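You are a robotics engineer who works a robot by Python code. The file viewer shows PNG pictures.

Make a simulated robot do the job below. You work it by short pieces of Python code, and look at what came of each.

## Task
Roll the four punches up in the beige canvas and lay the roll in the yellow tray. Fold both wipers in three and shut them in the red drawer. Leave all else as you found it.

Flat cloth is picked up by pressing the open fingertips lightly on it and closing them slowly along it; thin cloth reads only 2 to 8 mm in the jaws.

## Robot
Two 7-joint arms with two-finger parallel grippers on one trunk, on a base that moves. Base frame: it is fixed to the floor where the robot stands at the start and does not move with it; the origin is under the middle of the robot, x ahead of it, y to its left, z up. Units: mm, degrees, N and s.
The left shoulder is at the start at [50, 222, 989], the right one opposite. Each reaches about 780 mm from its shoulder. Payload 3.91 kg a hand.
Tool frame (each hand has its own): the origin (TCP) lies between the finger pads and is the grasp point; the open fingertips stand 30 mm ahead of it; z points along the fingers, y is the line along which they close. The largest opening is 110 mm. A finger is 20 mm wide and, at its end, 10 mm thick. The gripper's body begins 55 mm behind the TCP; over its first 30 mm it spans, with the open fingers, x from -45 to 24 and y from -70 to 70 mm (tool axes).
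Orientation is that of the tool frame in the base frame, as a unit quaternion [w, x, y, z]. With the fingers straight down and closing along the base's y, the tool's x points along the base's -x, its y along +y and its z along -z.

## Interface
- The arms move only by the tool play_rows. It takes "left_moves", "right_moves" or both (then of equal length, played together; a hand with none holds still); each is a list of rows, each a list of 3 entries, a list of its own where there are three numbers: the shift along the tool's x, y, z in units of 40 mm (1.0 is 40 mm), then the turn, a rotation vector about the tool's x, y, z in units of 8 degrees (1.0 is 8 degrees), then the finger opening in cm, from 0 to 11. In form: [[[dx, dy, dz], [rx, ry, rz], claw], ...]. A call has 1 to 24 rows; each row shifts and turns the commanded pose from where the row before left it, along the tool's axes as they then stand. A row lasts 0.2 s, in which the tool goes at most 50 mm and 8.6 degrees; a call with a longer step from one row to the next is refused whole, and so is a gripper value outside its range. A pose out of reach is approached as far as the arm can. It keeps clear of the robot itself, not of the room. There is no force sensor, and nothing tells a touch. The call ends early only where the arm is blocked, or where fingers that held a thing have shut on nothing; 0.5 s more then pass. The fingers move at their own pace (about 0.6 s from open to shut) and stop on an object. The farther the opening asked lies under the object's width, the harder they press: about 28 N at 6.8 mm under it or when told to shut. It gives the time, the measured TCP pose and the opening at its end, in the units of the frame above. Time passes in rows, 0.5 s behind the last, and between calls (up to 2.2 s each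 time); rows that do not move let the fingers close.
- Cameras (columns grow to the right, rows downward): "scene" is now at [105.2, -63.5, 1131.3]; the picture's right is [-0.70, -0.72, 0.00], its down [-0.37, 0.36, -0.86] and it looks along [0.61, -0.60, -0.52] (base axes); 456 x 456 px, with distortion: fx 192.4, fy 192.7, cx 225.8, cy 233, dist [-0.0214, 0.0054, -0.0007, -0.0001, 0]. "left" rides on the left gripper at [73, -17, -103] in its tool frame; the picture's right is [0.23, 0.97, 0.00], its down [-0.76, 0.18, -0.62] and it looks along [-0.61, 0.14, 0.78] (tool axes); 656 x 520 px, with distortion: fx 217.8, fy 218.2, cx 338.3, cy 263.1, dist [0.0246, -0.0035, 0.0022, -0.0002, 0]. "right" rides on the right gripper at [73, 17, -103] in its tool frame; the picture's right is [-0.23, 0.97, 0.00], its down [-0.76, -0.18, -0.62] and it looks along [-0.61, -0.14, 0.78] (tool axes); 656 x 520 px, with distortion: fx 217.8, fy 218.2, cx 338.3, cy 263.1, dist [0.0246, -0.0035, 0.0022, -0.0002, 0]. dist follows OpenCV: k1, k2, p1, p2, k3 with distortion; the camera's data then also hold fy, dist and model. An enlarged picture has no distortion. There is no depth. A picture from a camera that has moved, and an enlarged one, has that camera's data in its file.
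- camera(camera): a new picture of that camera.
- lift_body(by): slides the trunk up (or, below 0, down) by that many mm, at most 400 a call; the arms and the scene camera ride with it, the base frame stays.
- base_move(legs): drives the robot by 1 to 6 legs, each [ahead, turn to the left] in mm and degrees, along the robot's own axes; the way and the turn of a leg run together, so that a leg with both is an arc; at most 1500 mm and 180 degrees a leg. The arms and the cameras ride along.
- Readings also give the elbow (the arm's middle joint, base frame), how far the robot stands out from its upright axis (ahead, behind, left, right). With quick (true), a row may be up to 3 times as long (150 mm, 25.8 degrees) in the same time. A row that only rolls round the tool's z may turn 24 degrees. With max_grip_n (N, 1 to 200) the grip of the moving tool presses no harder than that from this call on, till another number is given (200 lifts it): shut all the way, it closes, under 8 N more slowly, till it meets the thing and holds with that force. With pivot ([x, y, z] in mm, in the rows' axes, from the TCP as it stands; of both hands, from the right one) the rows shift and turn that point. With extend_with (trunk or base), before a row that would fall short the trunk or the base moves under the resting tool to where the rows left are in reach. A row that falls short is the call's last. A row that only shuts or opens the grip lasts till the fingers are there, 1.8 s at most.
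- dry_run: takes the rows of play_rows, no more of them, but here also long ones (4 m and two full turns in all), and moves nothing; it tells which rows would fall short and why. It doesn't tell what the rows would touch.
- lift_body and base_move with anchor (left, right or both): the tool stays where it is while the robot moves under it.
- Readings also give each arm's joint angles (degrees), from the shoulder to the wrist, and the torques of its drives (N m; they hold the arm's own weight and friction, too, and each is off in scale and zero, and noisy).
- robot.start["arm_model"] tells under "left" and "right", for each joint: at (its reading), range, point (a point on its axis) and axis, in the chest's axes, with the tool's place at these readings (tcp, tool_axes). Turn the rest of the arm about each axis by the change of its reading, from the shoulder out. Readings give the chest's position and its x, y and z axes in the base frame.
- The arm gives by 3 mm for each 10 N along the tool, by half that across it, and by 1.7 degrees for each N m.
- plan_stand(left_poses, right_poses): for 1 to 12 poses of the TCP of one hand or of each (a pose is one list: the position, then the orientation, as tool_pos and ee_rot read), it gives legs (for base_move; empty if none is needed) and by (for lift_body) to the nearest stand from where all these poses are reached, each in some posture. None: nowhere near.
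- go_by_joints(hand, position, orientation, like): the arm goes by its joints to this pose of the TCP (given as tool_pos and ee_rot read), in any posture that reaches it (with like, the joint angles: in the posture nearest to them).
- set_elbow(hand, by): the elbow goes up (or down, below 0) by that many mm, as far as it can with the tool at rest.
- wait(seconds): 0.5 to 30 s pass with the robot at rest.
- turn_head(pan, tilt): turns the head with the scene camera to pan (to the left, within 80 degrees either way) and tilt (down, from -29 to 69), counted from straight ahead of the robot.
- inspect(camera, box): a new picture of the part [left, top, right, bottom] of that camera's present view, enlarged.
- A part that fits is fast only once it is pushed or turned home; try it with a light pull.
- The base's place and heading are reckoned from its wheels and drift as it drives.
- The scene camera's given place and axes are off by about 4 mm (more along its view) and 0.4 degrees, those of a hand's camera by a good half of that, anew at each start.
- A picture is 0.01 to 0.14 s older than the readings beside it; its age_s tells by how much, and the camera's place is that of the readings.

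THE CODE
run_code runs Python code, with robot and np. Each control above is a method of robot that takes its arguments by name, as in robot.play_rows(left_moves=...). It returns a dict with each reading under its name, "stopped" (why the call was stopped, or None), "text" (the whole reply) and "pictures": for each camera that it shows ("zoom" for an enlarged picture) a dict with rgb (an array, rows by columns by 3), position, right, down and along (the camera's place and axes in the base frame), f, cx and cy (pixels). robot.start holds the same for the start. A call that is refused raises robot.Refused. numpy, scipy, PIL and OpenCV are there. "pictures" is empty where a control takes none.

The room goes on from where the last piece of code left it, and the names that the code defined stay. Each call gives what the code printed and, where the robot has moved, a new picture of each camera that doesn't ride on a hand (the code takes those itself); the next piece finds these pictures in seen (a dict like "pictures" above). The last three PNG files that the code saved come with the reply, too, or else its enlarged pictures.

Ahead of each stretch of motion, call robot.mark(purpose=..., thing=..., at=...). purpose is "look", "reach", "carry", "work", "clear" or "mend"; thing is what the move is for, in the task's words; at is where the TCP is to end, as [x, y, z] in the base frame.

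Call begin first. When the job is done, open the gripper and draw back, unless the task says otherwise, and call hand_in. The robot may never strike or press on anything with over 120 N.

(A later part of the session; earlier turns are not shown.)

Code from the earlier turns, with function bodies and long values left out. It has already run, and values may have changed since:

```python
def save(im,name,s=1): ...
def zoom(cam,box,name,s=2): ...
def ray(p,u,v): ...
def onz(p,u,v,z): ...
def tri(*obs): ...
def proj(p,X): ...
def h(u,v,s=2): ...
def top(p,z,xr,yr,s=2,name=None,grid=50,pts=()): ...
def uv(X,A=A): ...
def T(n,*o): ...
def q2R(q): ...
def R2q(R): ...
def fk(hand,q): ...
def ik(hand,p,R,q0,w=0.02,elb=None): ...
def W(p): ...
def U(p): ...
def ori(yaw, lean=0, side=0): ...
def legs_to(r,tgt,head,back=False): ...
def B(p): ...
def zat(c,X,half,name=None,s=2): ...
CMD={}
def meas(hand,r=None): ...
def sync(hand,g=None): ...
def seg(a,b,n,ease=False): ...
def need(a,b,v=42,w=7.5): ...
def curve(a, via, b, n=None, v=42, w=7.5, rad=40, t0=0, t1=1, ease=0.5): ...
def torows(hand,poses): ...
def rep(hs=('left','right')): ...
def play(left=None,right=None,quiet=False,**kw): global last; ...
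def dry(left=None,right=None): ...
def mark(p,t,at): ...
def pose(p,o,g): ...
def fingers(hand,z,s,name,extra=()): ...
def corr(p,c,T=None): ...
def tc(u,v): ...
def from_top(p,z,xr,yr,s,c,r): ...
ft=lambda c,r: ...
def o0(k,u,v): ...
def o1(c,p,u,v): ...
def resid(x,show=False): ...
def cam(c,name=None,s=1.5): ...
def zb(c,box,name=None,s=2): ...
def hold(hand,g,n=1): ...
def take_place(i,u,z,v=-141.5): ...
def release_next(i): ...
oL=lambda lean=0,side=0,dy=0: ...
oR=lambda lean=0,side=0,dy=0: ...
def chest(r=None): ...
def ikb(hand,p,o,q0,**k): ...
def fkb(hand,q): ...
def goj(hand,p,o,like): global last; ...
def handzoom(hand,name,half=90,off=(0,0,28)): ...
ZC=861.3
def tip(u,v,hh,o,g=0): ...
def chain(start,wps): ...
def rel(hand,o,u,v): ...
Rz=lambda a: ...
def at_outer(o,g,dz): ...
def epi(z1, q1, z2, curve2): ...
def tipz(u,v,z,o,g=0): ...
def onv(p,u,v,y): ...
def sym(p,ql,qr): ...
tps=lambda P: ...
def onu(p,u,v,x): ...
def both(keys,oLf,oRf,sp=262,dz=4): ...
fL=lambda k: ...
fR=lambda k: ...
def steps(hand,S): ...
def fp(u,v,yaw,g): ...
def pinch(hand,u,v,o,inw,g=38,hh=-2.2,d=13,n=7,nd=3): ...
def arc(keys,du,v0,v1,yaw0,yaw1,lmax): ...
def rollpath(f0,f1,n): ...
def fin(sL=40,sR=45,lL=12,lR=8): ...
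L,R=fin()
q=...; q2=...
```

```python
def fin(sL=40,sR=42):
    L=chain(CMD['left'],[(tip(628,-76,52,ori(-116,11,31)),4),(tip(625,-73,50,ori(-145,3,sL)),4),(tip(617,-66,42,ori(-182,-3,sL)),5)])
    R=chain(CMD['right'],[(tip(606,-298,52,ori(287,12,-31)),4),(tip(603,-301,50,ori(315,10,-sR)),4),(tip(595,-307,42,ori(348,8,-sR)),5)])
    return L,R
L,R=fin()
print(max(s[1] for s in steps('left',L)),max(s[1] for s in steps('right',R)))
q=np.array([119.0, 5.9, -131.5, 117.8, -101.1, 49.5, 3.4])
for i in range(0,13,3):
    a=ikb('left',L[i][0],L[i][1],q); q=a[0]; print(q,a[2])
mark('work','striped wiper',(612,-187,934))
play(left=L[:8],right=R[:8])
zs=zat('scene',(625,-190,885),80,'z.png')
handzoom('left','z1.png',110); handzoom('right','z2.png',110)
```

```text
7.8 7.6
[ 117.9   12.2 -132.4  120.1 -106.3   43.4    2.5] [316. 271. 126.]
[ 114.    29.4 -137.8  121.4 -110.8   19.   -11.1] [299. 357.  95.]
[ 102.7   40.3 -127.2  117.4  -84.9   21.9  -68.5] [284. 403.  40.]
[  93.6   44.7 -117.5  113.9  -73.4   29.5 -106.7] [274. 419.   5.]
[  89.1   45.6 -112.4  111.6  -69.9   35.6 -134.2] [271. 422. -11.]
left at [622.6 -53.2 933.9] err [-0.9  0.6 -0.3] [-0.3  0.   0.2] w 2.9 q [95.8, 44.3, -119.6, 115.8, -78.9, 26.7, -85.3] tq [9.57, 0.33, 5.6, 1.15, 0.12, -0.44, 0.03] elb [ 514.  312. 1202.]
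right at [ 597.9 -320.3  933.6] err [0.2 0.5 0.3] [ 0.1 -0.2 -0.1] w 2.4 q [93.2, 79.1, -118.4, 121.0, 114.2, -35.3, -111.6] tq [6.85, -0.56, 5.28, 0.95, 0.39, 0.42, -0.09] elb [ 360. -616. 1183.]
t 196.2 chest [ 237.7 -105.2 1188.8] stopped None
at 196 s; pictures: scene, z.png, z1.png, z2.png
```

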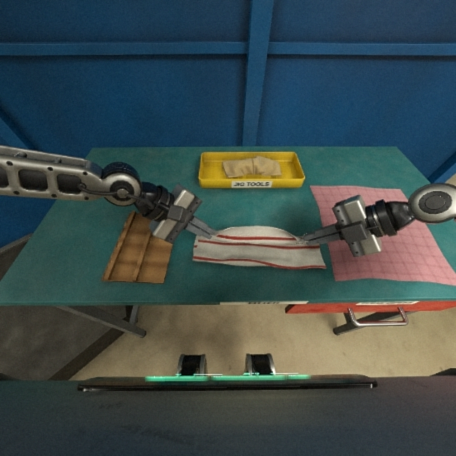

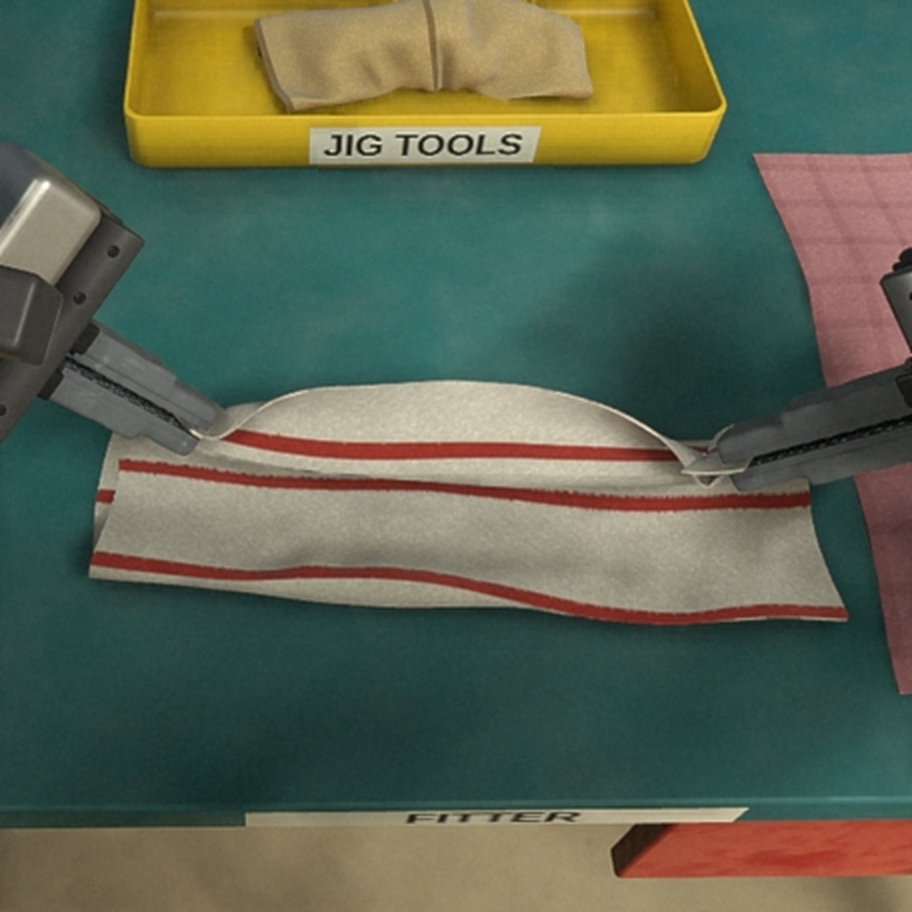

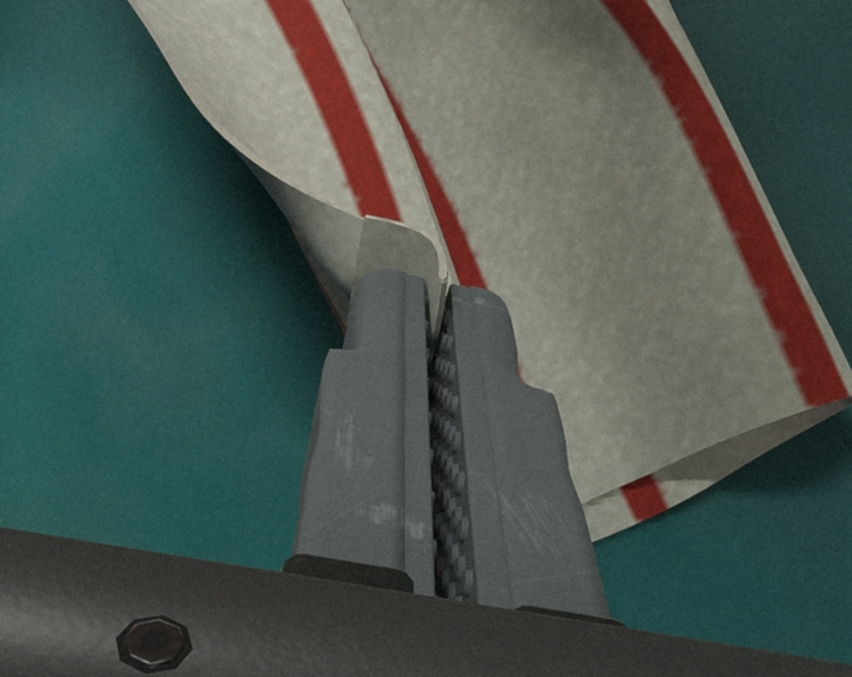

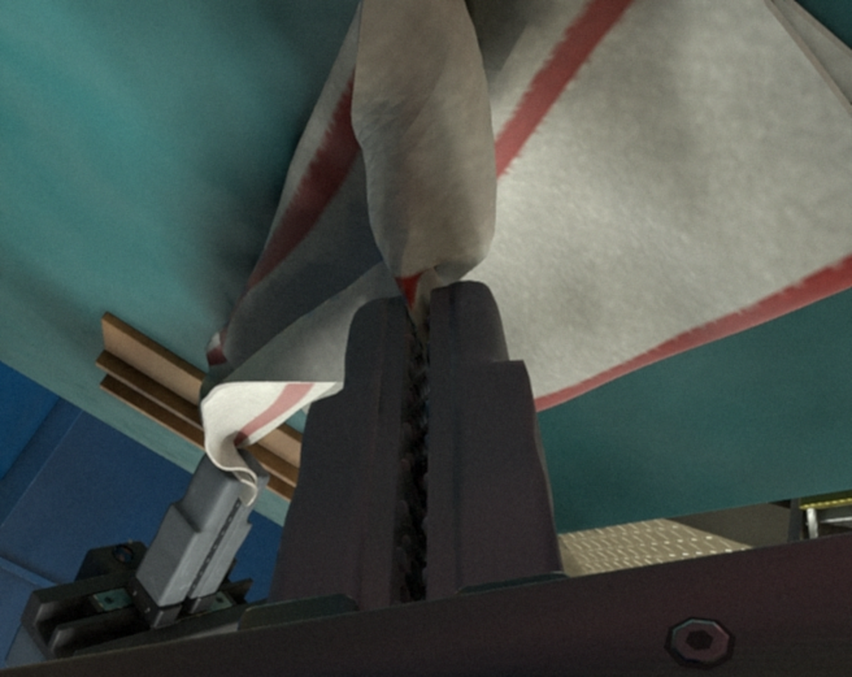

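```python
mark('work','striped wiper',(605,-187,926))
play(left=L[8:],right=R[8:])
zs=zat('scene',(625,-190,885),80,'z.png')
handzoom('left','z1.png',150); handzoom('right','z2.png',150)
```

```text
left at [617.5 -45.7 926.3] err [-1.   1.   0.1] [-0.4  0.   0. ] w 2.9 q [88.2, 46.3, -111.4, 111.9, -70.5, 36.0, -134.1] tq [9.39, 1.14, 5.51, 1.24, 0.34, -0.23, 0.04] elb [ 508.  318. 1175.]
right at [ 590.7 -326.4  925.6] err [-0.1  0.5  0.2] [ 0.2 -0.2 -0. ] w 2.4 q [88.3, 79.8, -114.5, 119.8, 116.1, -37.8, -148.2] tq [7.36, -0.47, 5.1, 1.3, 0.19, 0.28, -0.03] elb [ 356. -618. 1179.]
t 197.5 chest [ 237.7 -105.1 1189.2] stopped None
at 198 s; pictures: scene, z.png, z1.png, z2.png
```

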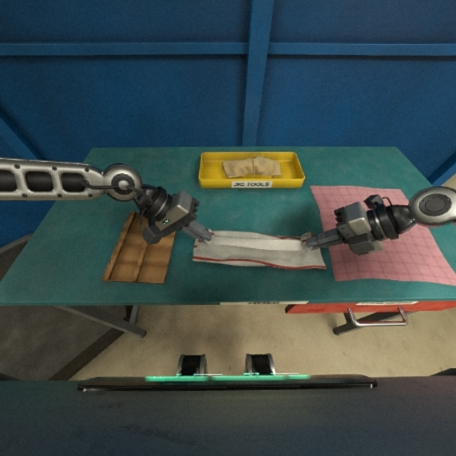

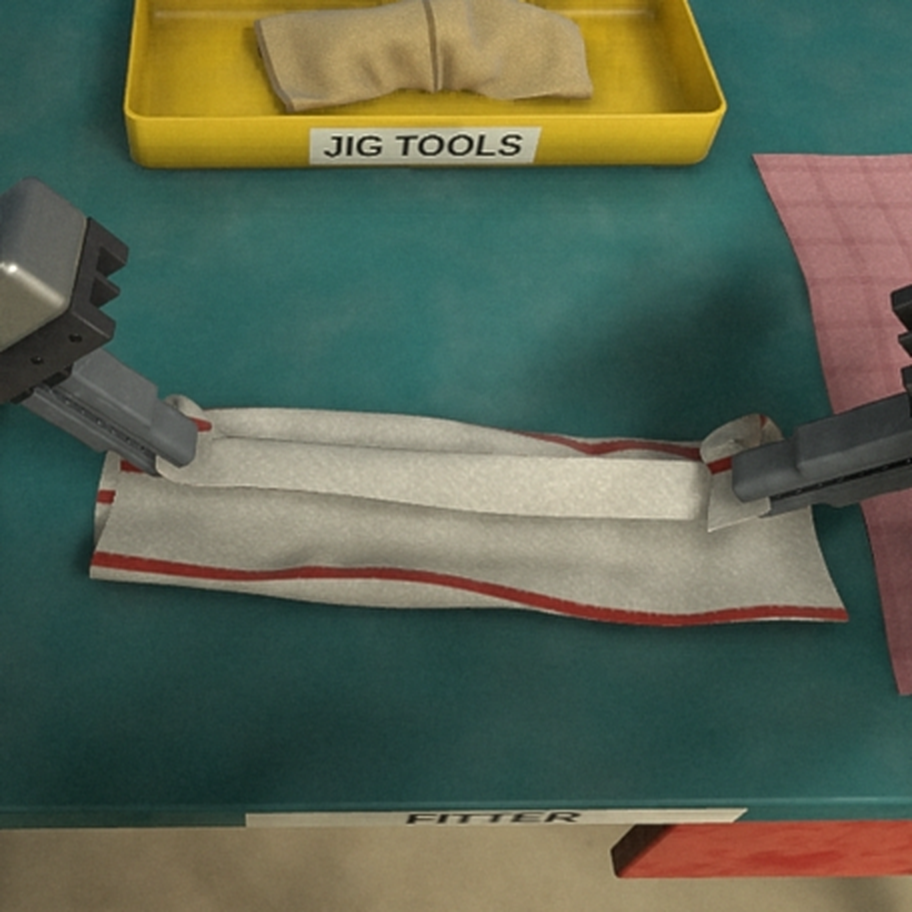

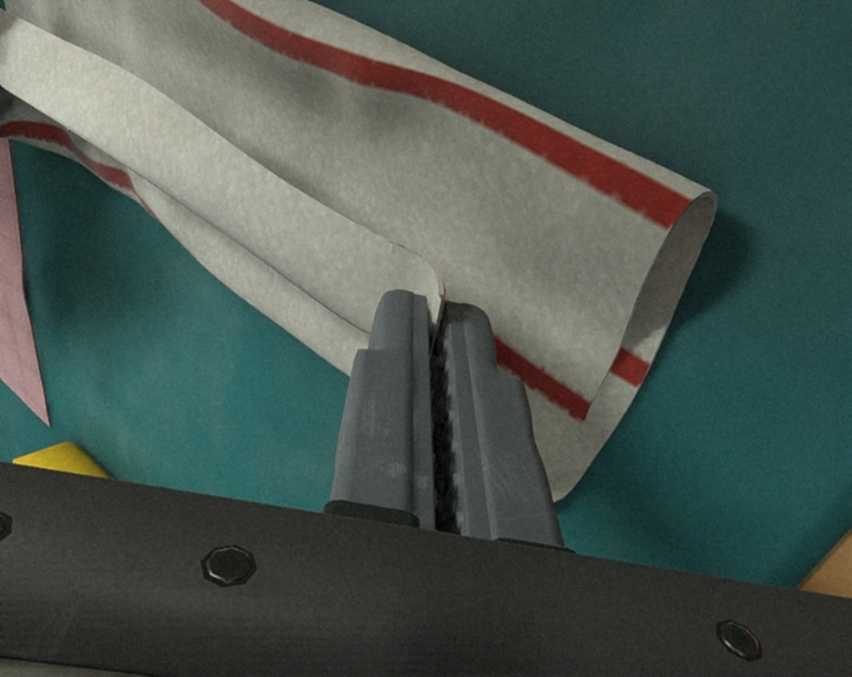

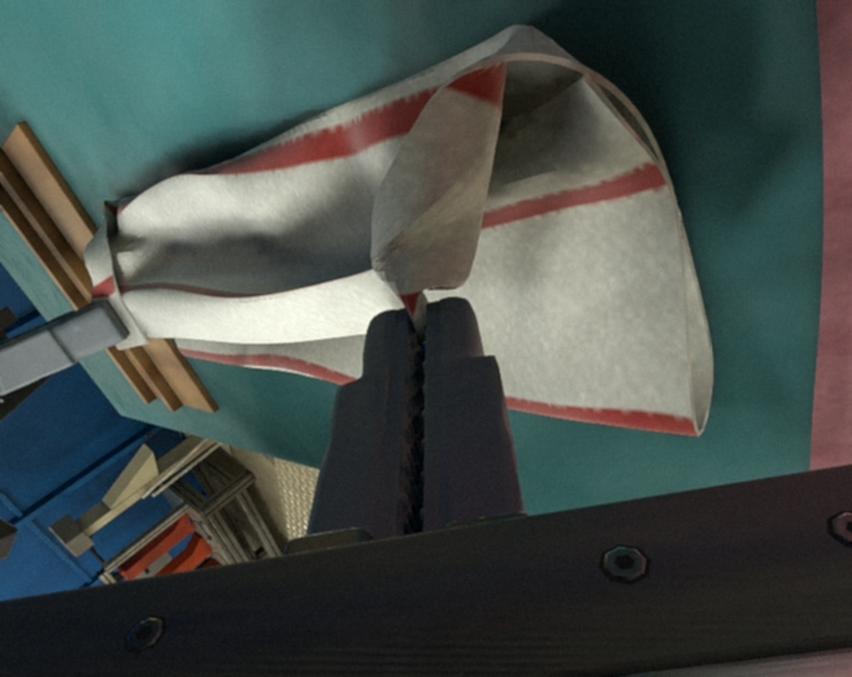

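```python
oLf=ori(-183,-3,40); oRf=ori(351,6,-42)
L=chain(CMD['left'],[(tip(603,-66,36,oLf),1),(tip(596,-65,25,oLf),2)])
R=chain(CMD['right'],[(tip(580,-307,36,oRf),1),(tip(573,-307,25,oRf),2)])
mark('work','striped wiper',(584,-187,909))
play(left=L,right=R)
zs=zat('scene',(615,-190,875),80,'z.png')
top(zs,ZC+10,(520,720),(-400,30),2.2,'t.png')
handzoom('right','z2.png',150)
```

```text
left at [596.8 -45.2 908.7] err [-0.8  0.5 -0.5] [-0.3  0.2  0.1] w 2.9 q [86.7, 47.1, -113.9, 115.0, -75.7, 32.6, -131.8] tq [9.06, 0.17, 5.25, 1.14, 0.32, -0.26, 0.01] elb [ 504.  322. 1169.]
right at [ 570.  -326.8  909.1] err [0.2 0.2 0.6] [ 0.2 -0.1 -0.1] w 2.4 q [85.4, 81.0, -115.3, 120.9, 115.8, -36.9, -153.4] tq [6.96, 0.49, 4.59, 1.38, 0.21, 0.25, 0.0] elb [ 350. -618. 1176.]
t 198.7 chest [ 237.8 -105.1 1189.2] stopped None
at 199 s; pictures: scene, z.png, t.png, z2.png
```

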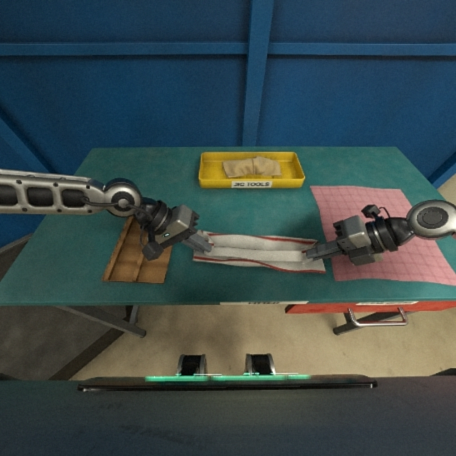

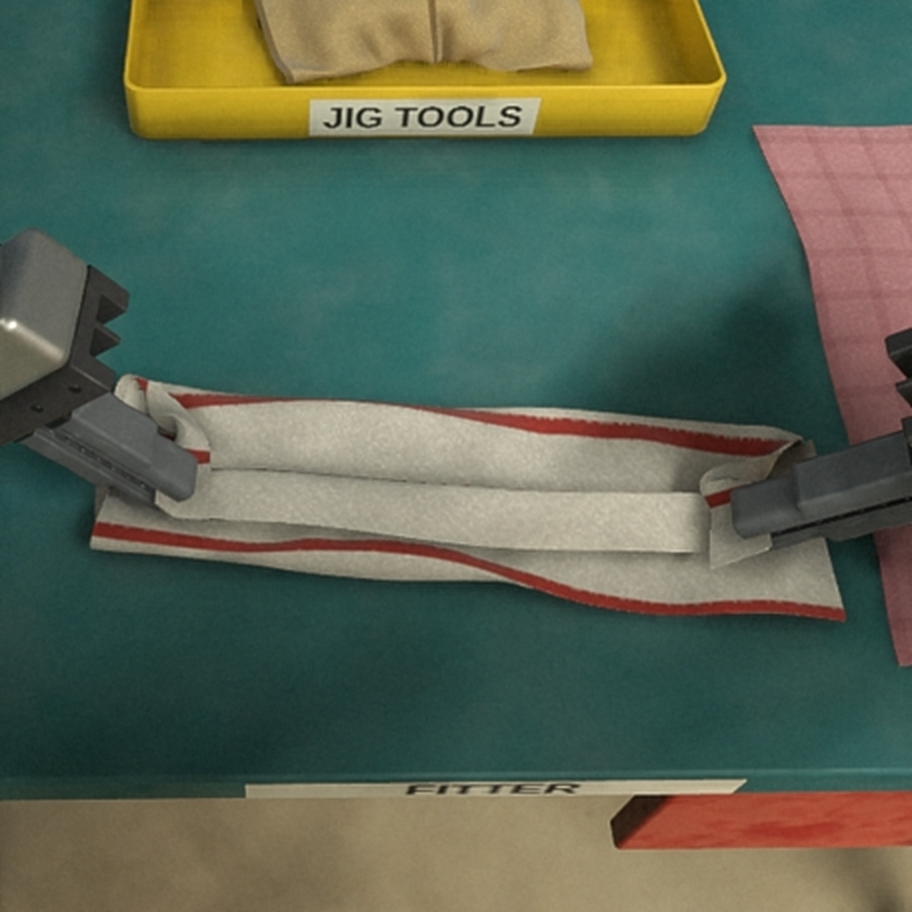

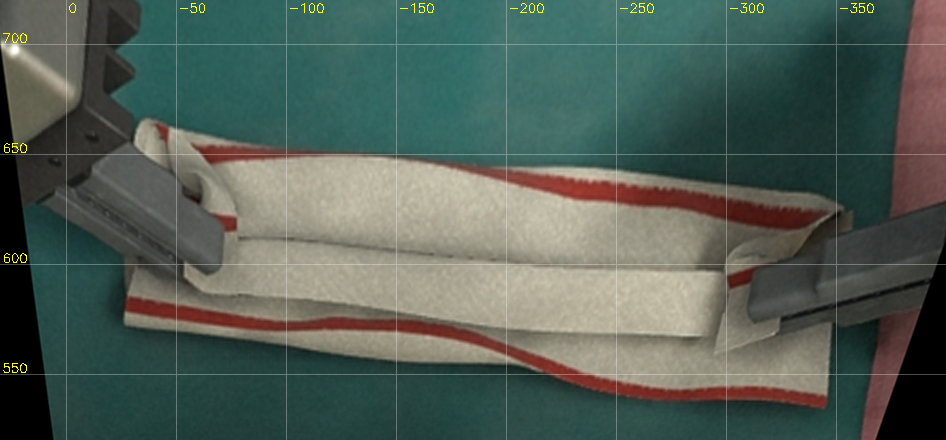

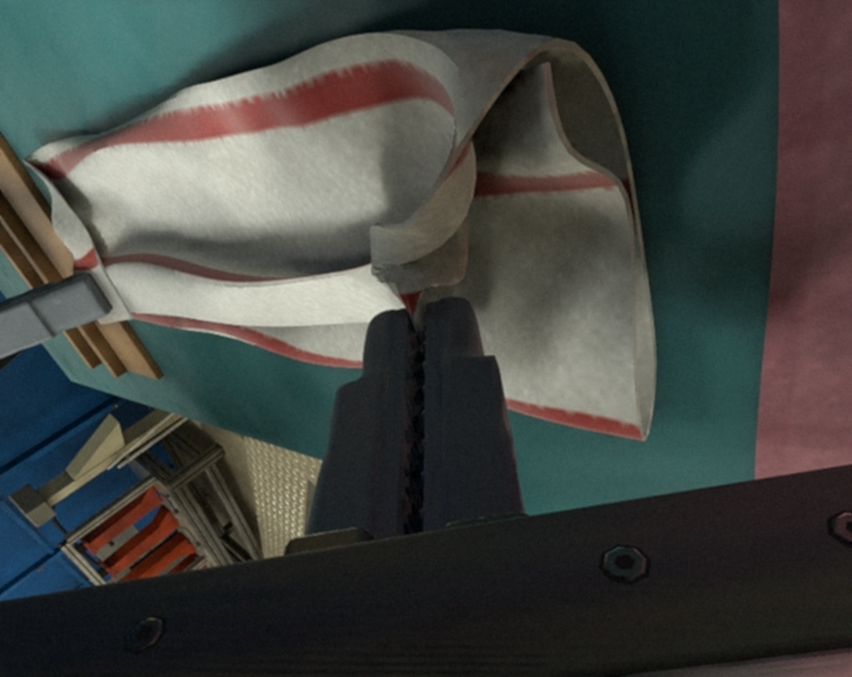

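```python
L=chain(CMD['left'],[(tip(594,-64,24,oLf,16),1),(tip(590,-40,22,oLf,18),2),(tip(590,-14,30,oLf,20),2),(tip(592,5,70,ori(-178,0,33),24),1),(tip(595,10,110,ori(-172,0,27),30),1)])
R=chain(CMD['right'],[(tip(571,-308,24,oRf,16),1),(tip(566,-332,22,oRf,18),2),(tip(565,-358,30,oRf,20),2),(tip(568,-377,70,ori(346,4,-35),24),1),(tip(572,-382,110,ori(340,2,-29),30),1)])
print(steps('left',L),steps('right',R))
mark('clear','striped wiper',(583,-186,998))
play(left=L,right=R)
zs=zat('scene',(605,-190,870),80,'z.png')
top(zs,ZC+8,(500,720),(-400,30),2.2,'t.png')
cam('right','r.png');
```

```text
[(2.4, 0.0), (12.2, 0.0), (12.2, 0.0), (13.6, 0.0), (13.6, 0.0), (45.2, 9.2), (41.7, 8.5)] [(2.4, 0.0), (12.3, 0.0), (12.3, 0.0), (13.6, 0.0), (13.6, 0.0), (45.5, 8.5), (42.1, 8.5)]
Traceback (most recent call last):
  File "code121", line 5, in <module>
    play(left=L,right=R)
    ~~~~^^^^^^^^^^^^^^^^
  File "code15", line 53, in play
    last=robot.play_rows(**args,**kw)
Refused: row 6 steps farther than a row can; nothing moved
at 199 s; pictures: scene
```

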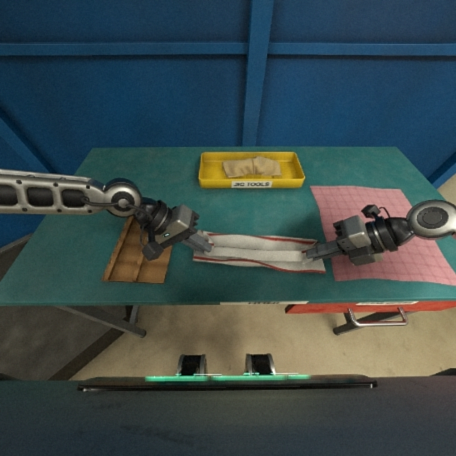

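```python
print(np.round(tps(CMD['left']),1),CMD['left'][2])
L=chain(CMD['left'],[(tip(594,-64,24,oLf,16),1),(tip(590,-40,22,oLf,18),2),(tip(590,-14,30,oLf,20),2),(tip(595,10,110,ori(-168,0,25),30),3)])
R=chain(CMD['right'],[(tip(571,-308,24,oRf,16),1),(tip(566,-332,22,oRf,18),2),(tip(565,-358,30,oRf,20),2),(tip(572,-382,110,ori(336,2,-27),30),3)])
mark('clear','striped wiper',(583,-186,998))
play(left=L,right=R)
zs=zat('scene',(605,-190,870),80,'z.png')
top(zs,ZC+8,(500,720),(-400,30),2.2,'t.png')
cam('right','r.png');
```

```text
[596.  -65.  886.3] 0.0
left at [593.8  23.7 998.2] err [-1.2  1.  -0.3] [-0.2  0.1  0.1] w 30.3 q [106.8, 56.5, -113.5, 124.9, -75.5, 54.4, -106.6] tq [8.44, -1.21, 4.85, 0.35, 0.17, -0.26, 0.06] elb [ 463.  354. 1234.]
right at [ 570.7 -396.   998.7] err [-0.3 -0.4  0.7] [-0.1 -0.1 -0.3] w 30.4 q [95.4, 88.5, -99.9, 122.3, 110.0, -70.0, -126.4] tq [6.44, -1.54, 5.39, -0.29, 0.46, 0.22, -0.08] elb [ 313. -625. 1188.]
t 201.0 chest [ 237.7 -105.1 1189.3] stopped None
at 201 s; pictures: scene, z.png, t.png, r.png
```

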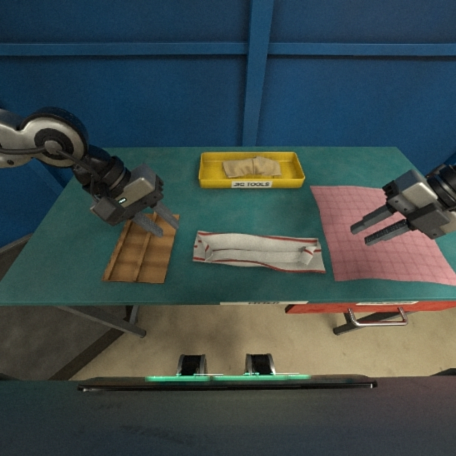

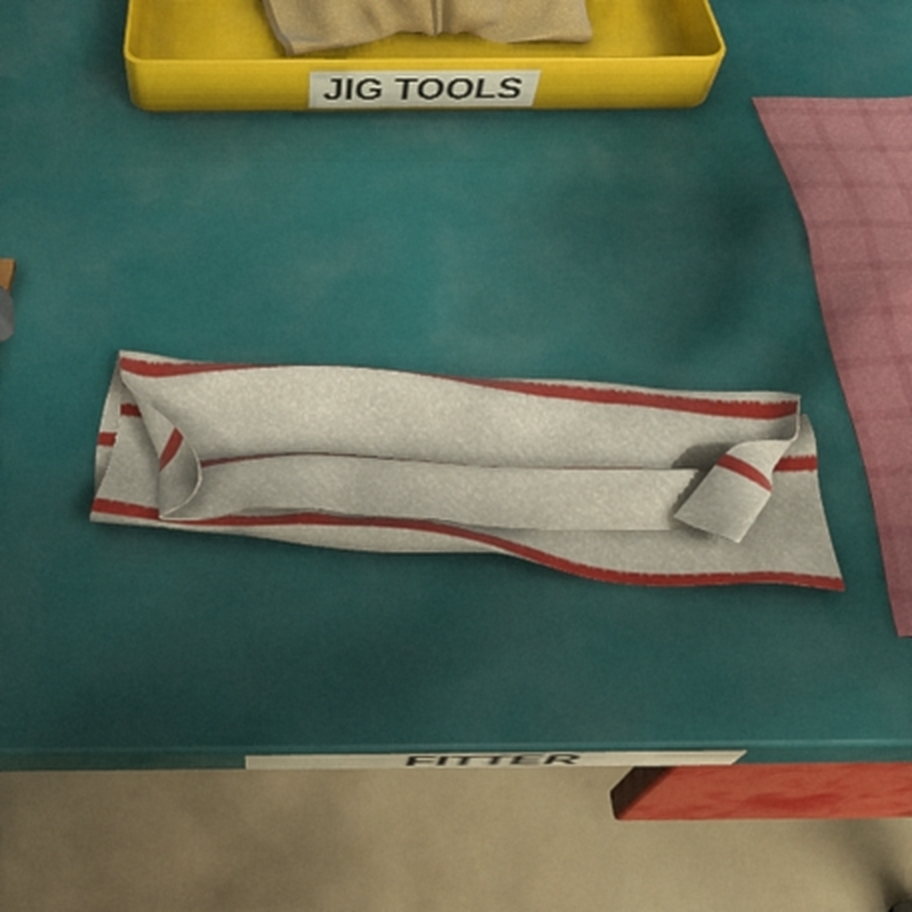

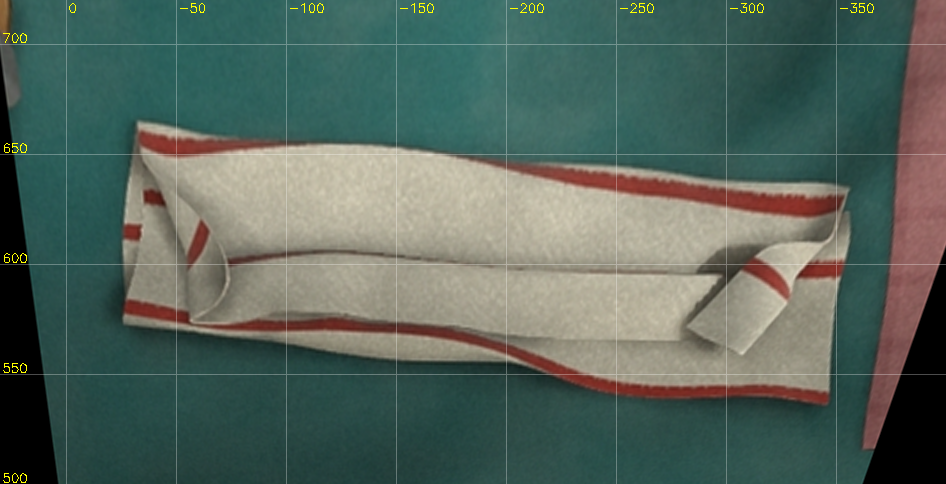

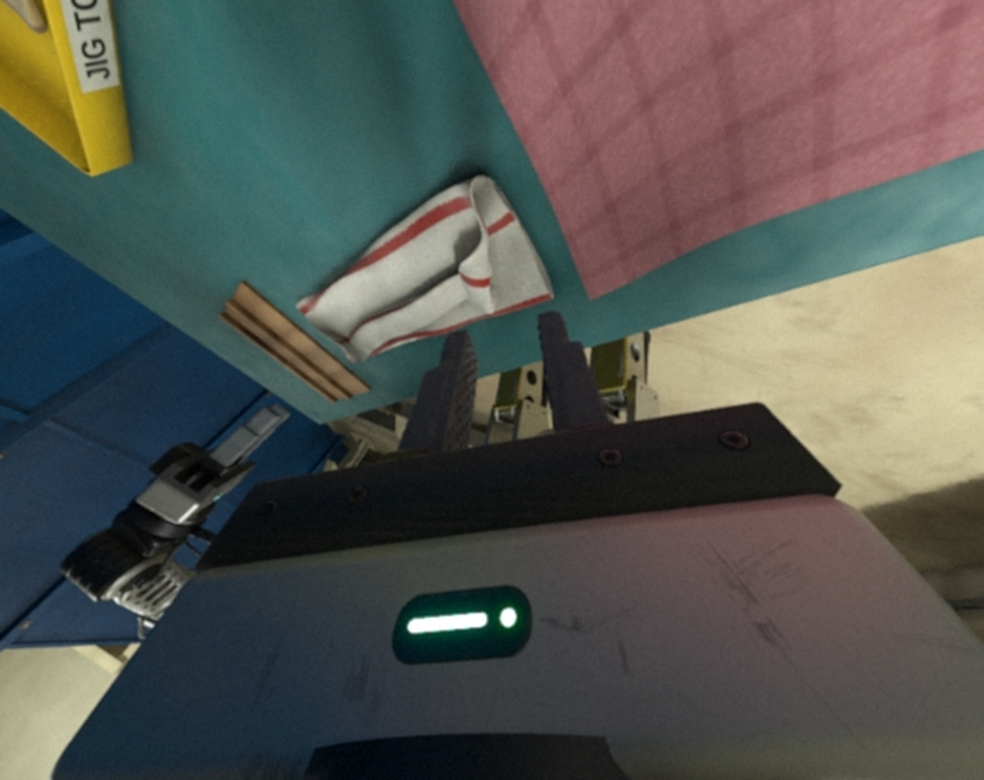

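```python
sL=zat('scene',(605,-60,875),26,'z1.png'); sR=zat('scene',(590,-310,875),26,'z2.png')
hR=zat('right',(590,-305,875),75,'z3.png',s=1.5)
```

```text
at 201 s; pictures: z1.png, z2.png, z3.png
```

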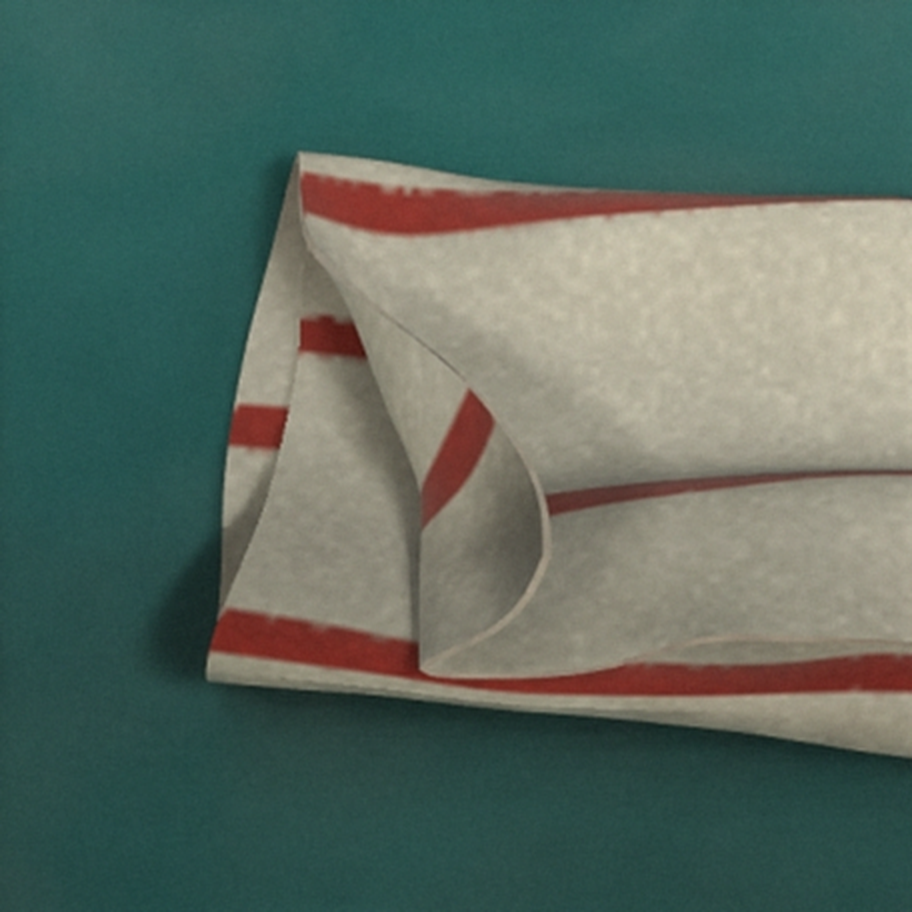

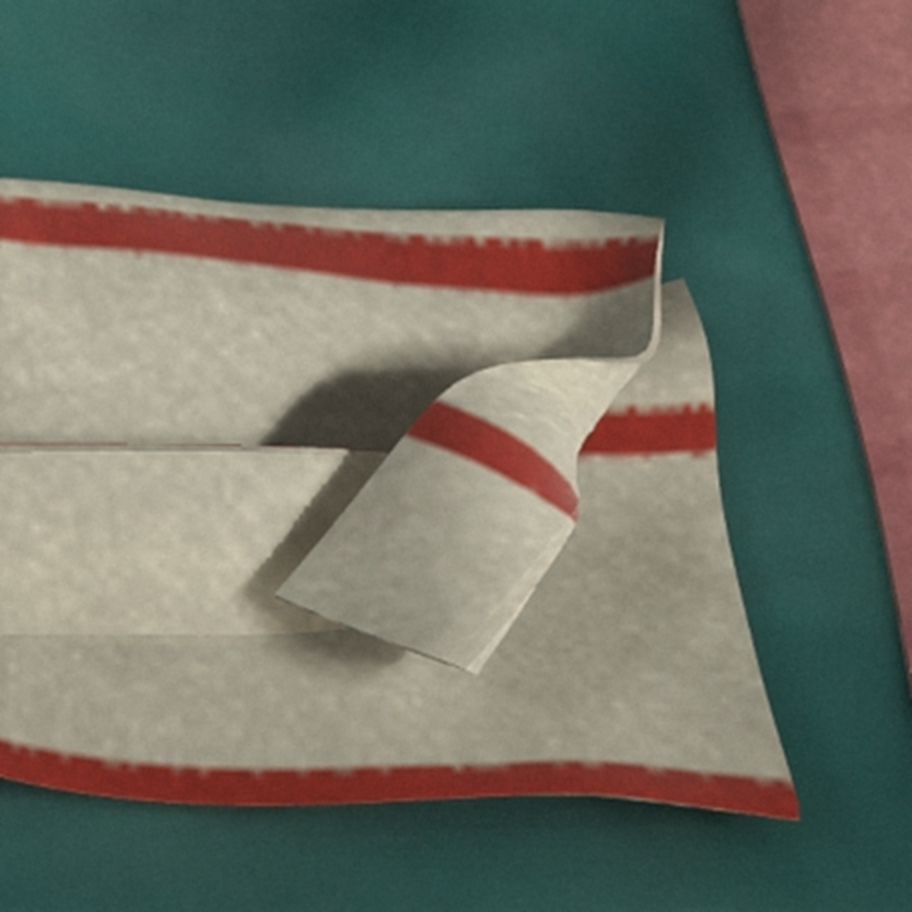

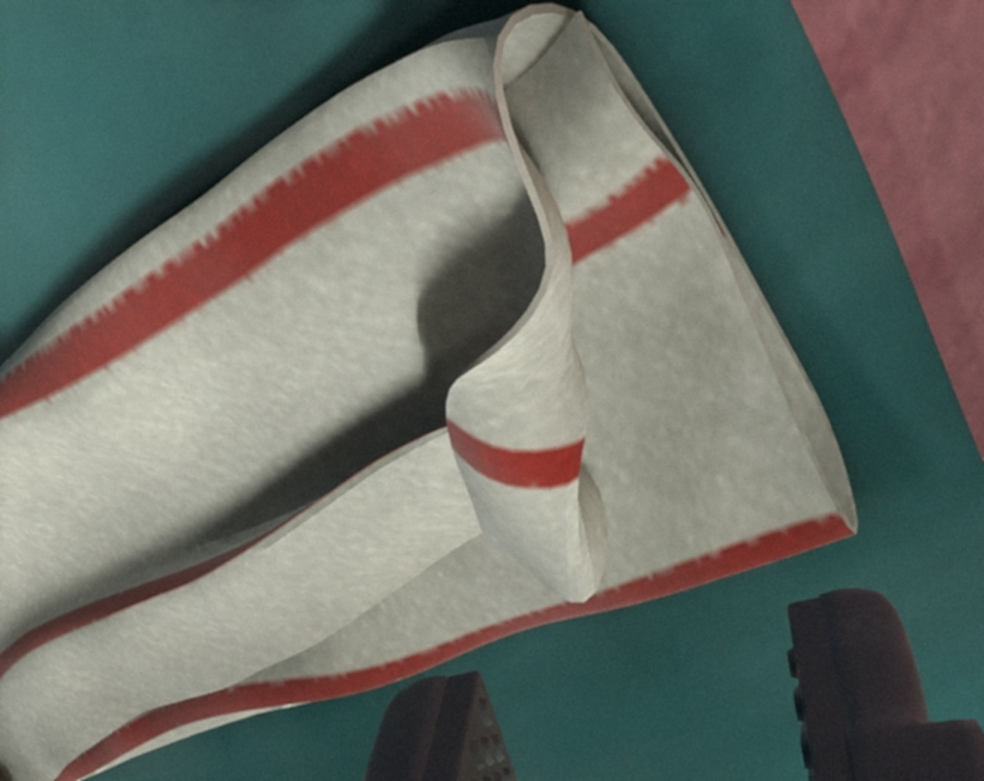

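```python
hL=zat('left',(605,-60,875),75,'z4.png',s=1.5)
print(sL['position'],hL['position'],hR['position'])
```

```text
[ 354.3690152  -105.48481031 1297.26638733] [ 531.20437623   36.66415766 1103.13261092] [ 624.11239689 -484.06968634 1072.85920817]
at 201 s; pictures: z4.png
```

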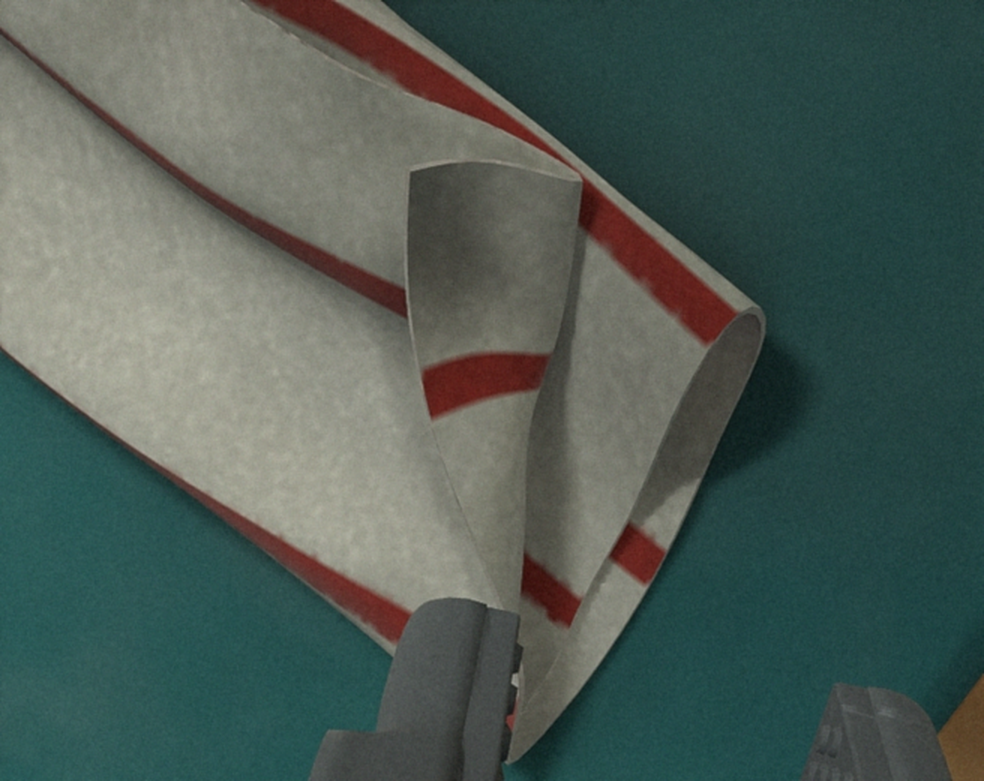

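```python
def T(a,pa,sa,b,pb,sb):
    r=tri((a,*h(*pa,sa)),(b,*h(*pb,sb)))
    return r
for nm,pa,pb in [('L corner',(549,545),(410,172)),('L crease end',(421,670),(581,181)),('L stripe edge far',(470,390),(431,419)),('L stripe edge near',(493,424),(422,371)),('L near fold corner',(207,680),(760,312)),('L stripe inner flap',(301,319),(571,627))]:
    print(nm,T(sL,pa,2,hL,pb,1.5))
for nm,pa,pb in [('R corner',(277,597),(488,543)),('R crease end',(477,671),(583,600)),('R stripe edge far',(434,400),(447,421)),('R stripe edge near',(408,434),(452,446)),('R near fold corner',(799,818),(855,533)),('R inner stripe',(715,404),(665,158)),('R stripe crease',(577,520),(578,482))]:
    print(nm,T(sR,pa,2,hR,pb,1.5))
```

```text
L corner (array([578.7, -75.7, 895.5]), [0.5, 0.5])
L crease end (array([569.8, -57.7, 878.2]), [0.4, 0.4])
L stripe edge far (array([610.5, -63.3, 886. ]), [0.4, 0.4])
L stripe edge near (array([604.2, -67. , 887.1]), [0.5, 0.5])
L near fold corner (array([573.5, -26.5, 868.8]), [0.5, 0.5])
L stripe inner flap (array([637.6, -34.3, 862.9]), [0.1, 0.1])
R corner (array([ 567.3, -279.6,  875.6]), [0.5, 0.5])
R crease end (array([ 551.7, -299.9,  885.4]), [0.4, 0.4])
R stripe edge far (array([ 591.9, -303.8,  887.8]), [0.4, 0.4])
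R stripe edge near (array([ 587.6, -299.5,  886.1]), [0.2, 0.2])
R near fold corner (array([ 535.7, -345.6,  870.5]), [0.2, 0.2])
R inner stripe (array([ 601.5, -354.4,  869.3]), [0.4, 0.4])
R stripe crease (array([ 572.3, -318.7,  888.2]), [0.4, 0.4])
at 201 s; pictures: none, as the robot has not moved
```

```python
oLd=ori(-160,0,0); oRd=ori(318,0,0)
nL=np.array([-0.34,0.94]); nR=np.array([-0.67,-0.743])   # outward directions
fLi=np.array([592.7,-77.0]); fRi=np.array([584.5,-286.5])
cL=fLi+20*nL; cR=fRi+22*nR
L=chain(CMD['left'],[(tipz(cL[0],cL[1]+6,925,ori(-161,0,5),40),3),(tipz(*cL,903,oLd,40),1)])
R=chain(CMD['right'],[(tipz(cR[0],cR[1]-8,925,ori(321,0,-5),44),3),(tipz(*cR,903,oRd,44),1)])
print(steps('left',L),steps('right',R)); dry(left=L,right=R)
```

```text
[(28.3, 7.1), (28.3, 7.1), (28.3, 7.1), (23.5, 5.1)] [(30.9, 8.8), (30.9, 8.8), (30.9, 8.8), (24.3, 5.8)]
4 rows: every row is in reach
at 201 s; pictures: scene
```

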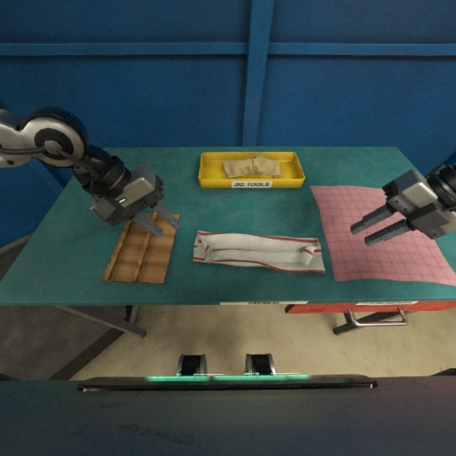

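```python
L=chain(CMD['left'],[(tipz(cL[0],cL[1]+6,925,ori(-161,0,5),40),4),(tipz(*cL,903,oLd,40),1),(tipz(*cL,876.5,oLd,40),2)])
R=chain(CMD['right'],[(tipz(cR[0],cR[1]-8,925,ori(321,0,-5),44),4),(tipz(*cR,903,oRd,44),1),(tipz(*cR,874.5,oRd,44),2)])
mark('mend','striped wiper',(578,-180,905))
play(left=L,right=R)
handzoom('left','z1.png',80); handzoom('right','z2.png',80)
zs=zat('scene',(600,-190,870),75,'z.png')
```

```text
left at [584.4 -57.6 905.9] err [-1.5  0.6 -0.6] [ 0.  -0.   0.2] w 40.3 q [101.9, 18.3, -121.3, 113.2, -89.9, 60.5, -67.9] tq [10.36, 1.0, 5.15, 0.11, 0.07, -0.02, 0.03] elb [ 572.  194. 1238.]
right at [ 569.9 -302.1  904.8] err [0.1 0.8 0.3] [-0.  -0.1 -0. ] w 44.5 q [92.1, 54.1, -113.4, 126.6, 77.6, -72.1, -64.0] tq [10.09, 0.13, 4.6, 1.32, 0.03, 0.08, -0.06] elb [ 476. -558. 1188.]
t 202.8 chest [ 237.6 -105.  1188.7] stopped None
at 203 s; pictures: scene, z1.png, z2.png, z.png
```

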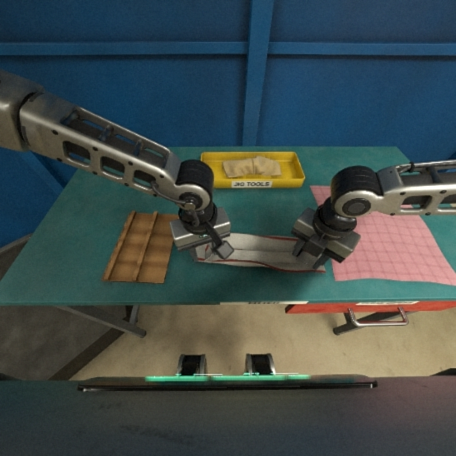

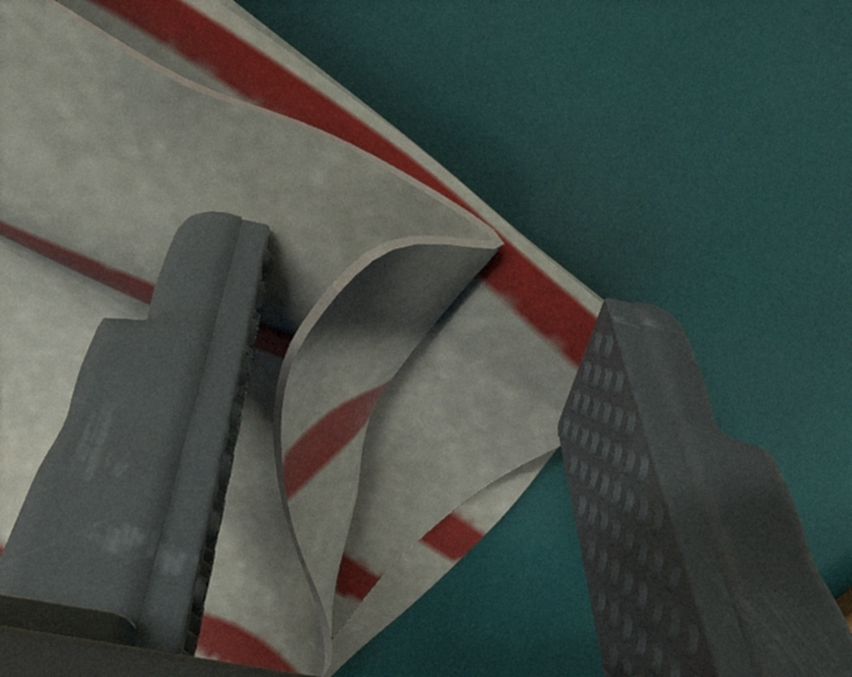

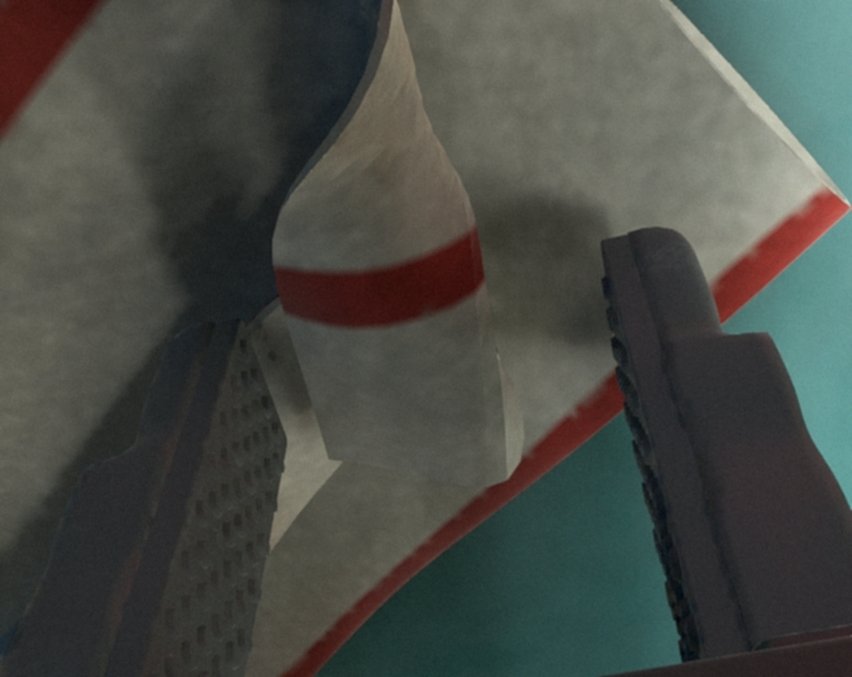

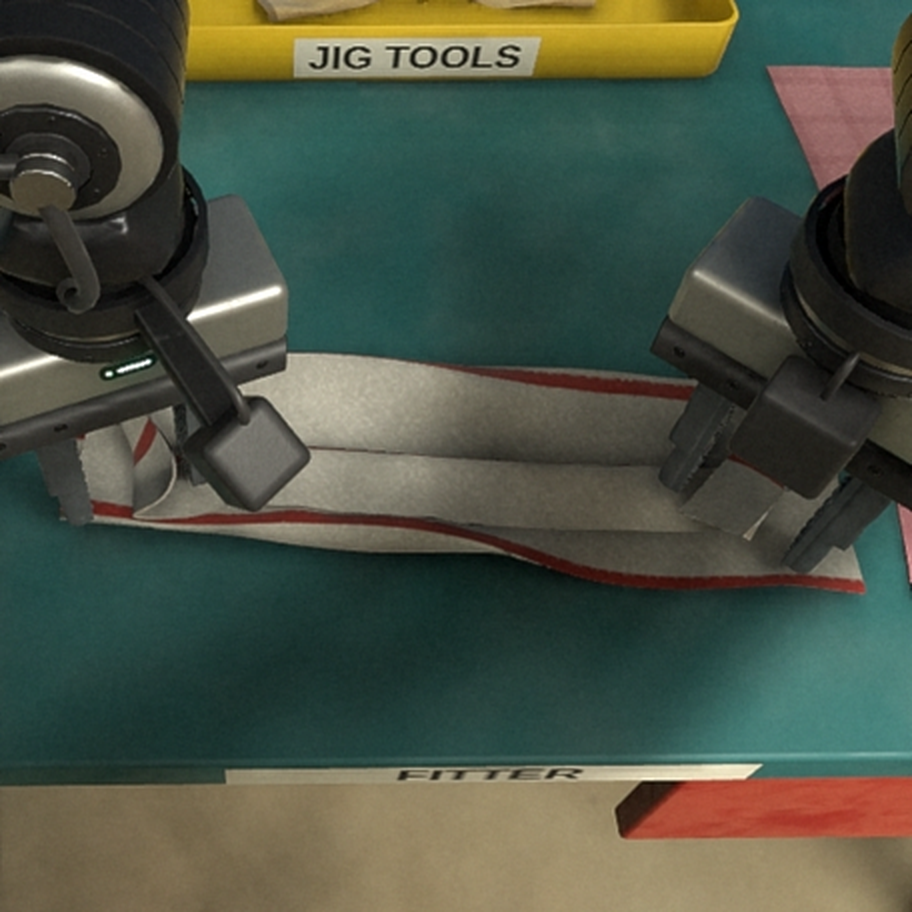

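```python
def sweep(fi,n,o,keys):
    return [tipz(*(fi+(d+g/2)*n),z,o,g) for d,g,z in keys]
L=sweep(fLi,nL,oLd,[(2,38,875),(8,32,874),(14,26,874),(20,20,874),(25,14,874),(28,6,874),(30,0,874),(30,0,874)])
R=sweep(fRi,nR,oRd,[(2,44,872.5),(10,38,872),(19,30,872),(28,22,872),(35,15,872.5),(40,7,873),(43,0,873),(43,0,873)])
mark('mend','striped wiper',(568,-183,904))
play(left=L,right=R)
handzoom('left','z1.png',80); handzoom('right','z2.png',80)
zs=zat('scene',(600,-190,870),75,'z.png')
```

```text
left at [581.  -48.1 904.2] err [-1.5  0.7  0.2] [-0.2  0.1  0.1] w 1.9 q [102.0, 20.2, -122.0, 115.0, -91.1, 60.0, -67.8] tq [10.08, 0.8, 4.27, 0.24, 0.07, 0.4, 0.04] elb [ 570.  203. 1238.]
right at [ 555.5 -317.7  903.9] err [-0.2  0.7  0.9] [ 0.2 -0.2  0.2] w 3.2 q [92.1, 58.9, -114.3, 129.9, 75.8, -71.9, -65.3] tq [9.09, 0.29, 4.13, 0.97, -0.03, -0.35, 0.02] elb [ 456. -573. 1187.]
t 210.0 chest [ 237.7 -105.1 1188.6] stopped None
at 210 s; pictures: scene, z1.png, z2.png, z.png
```

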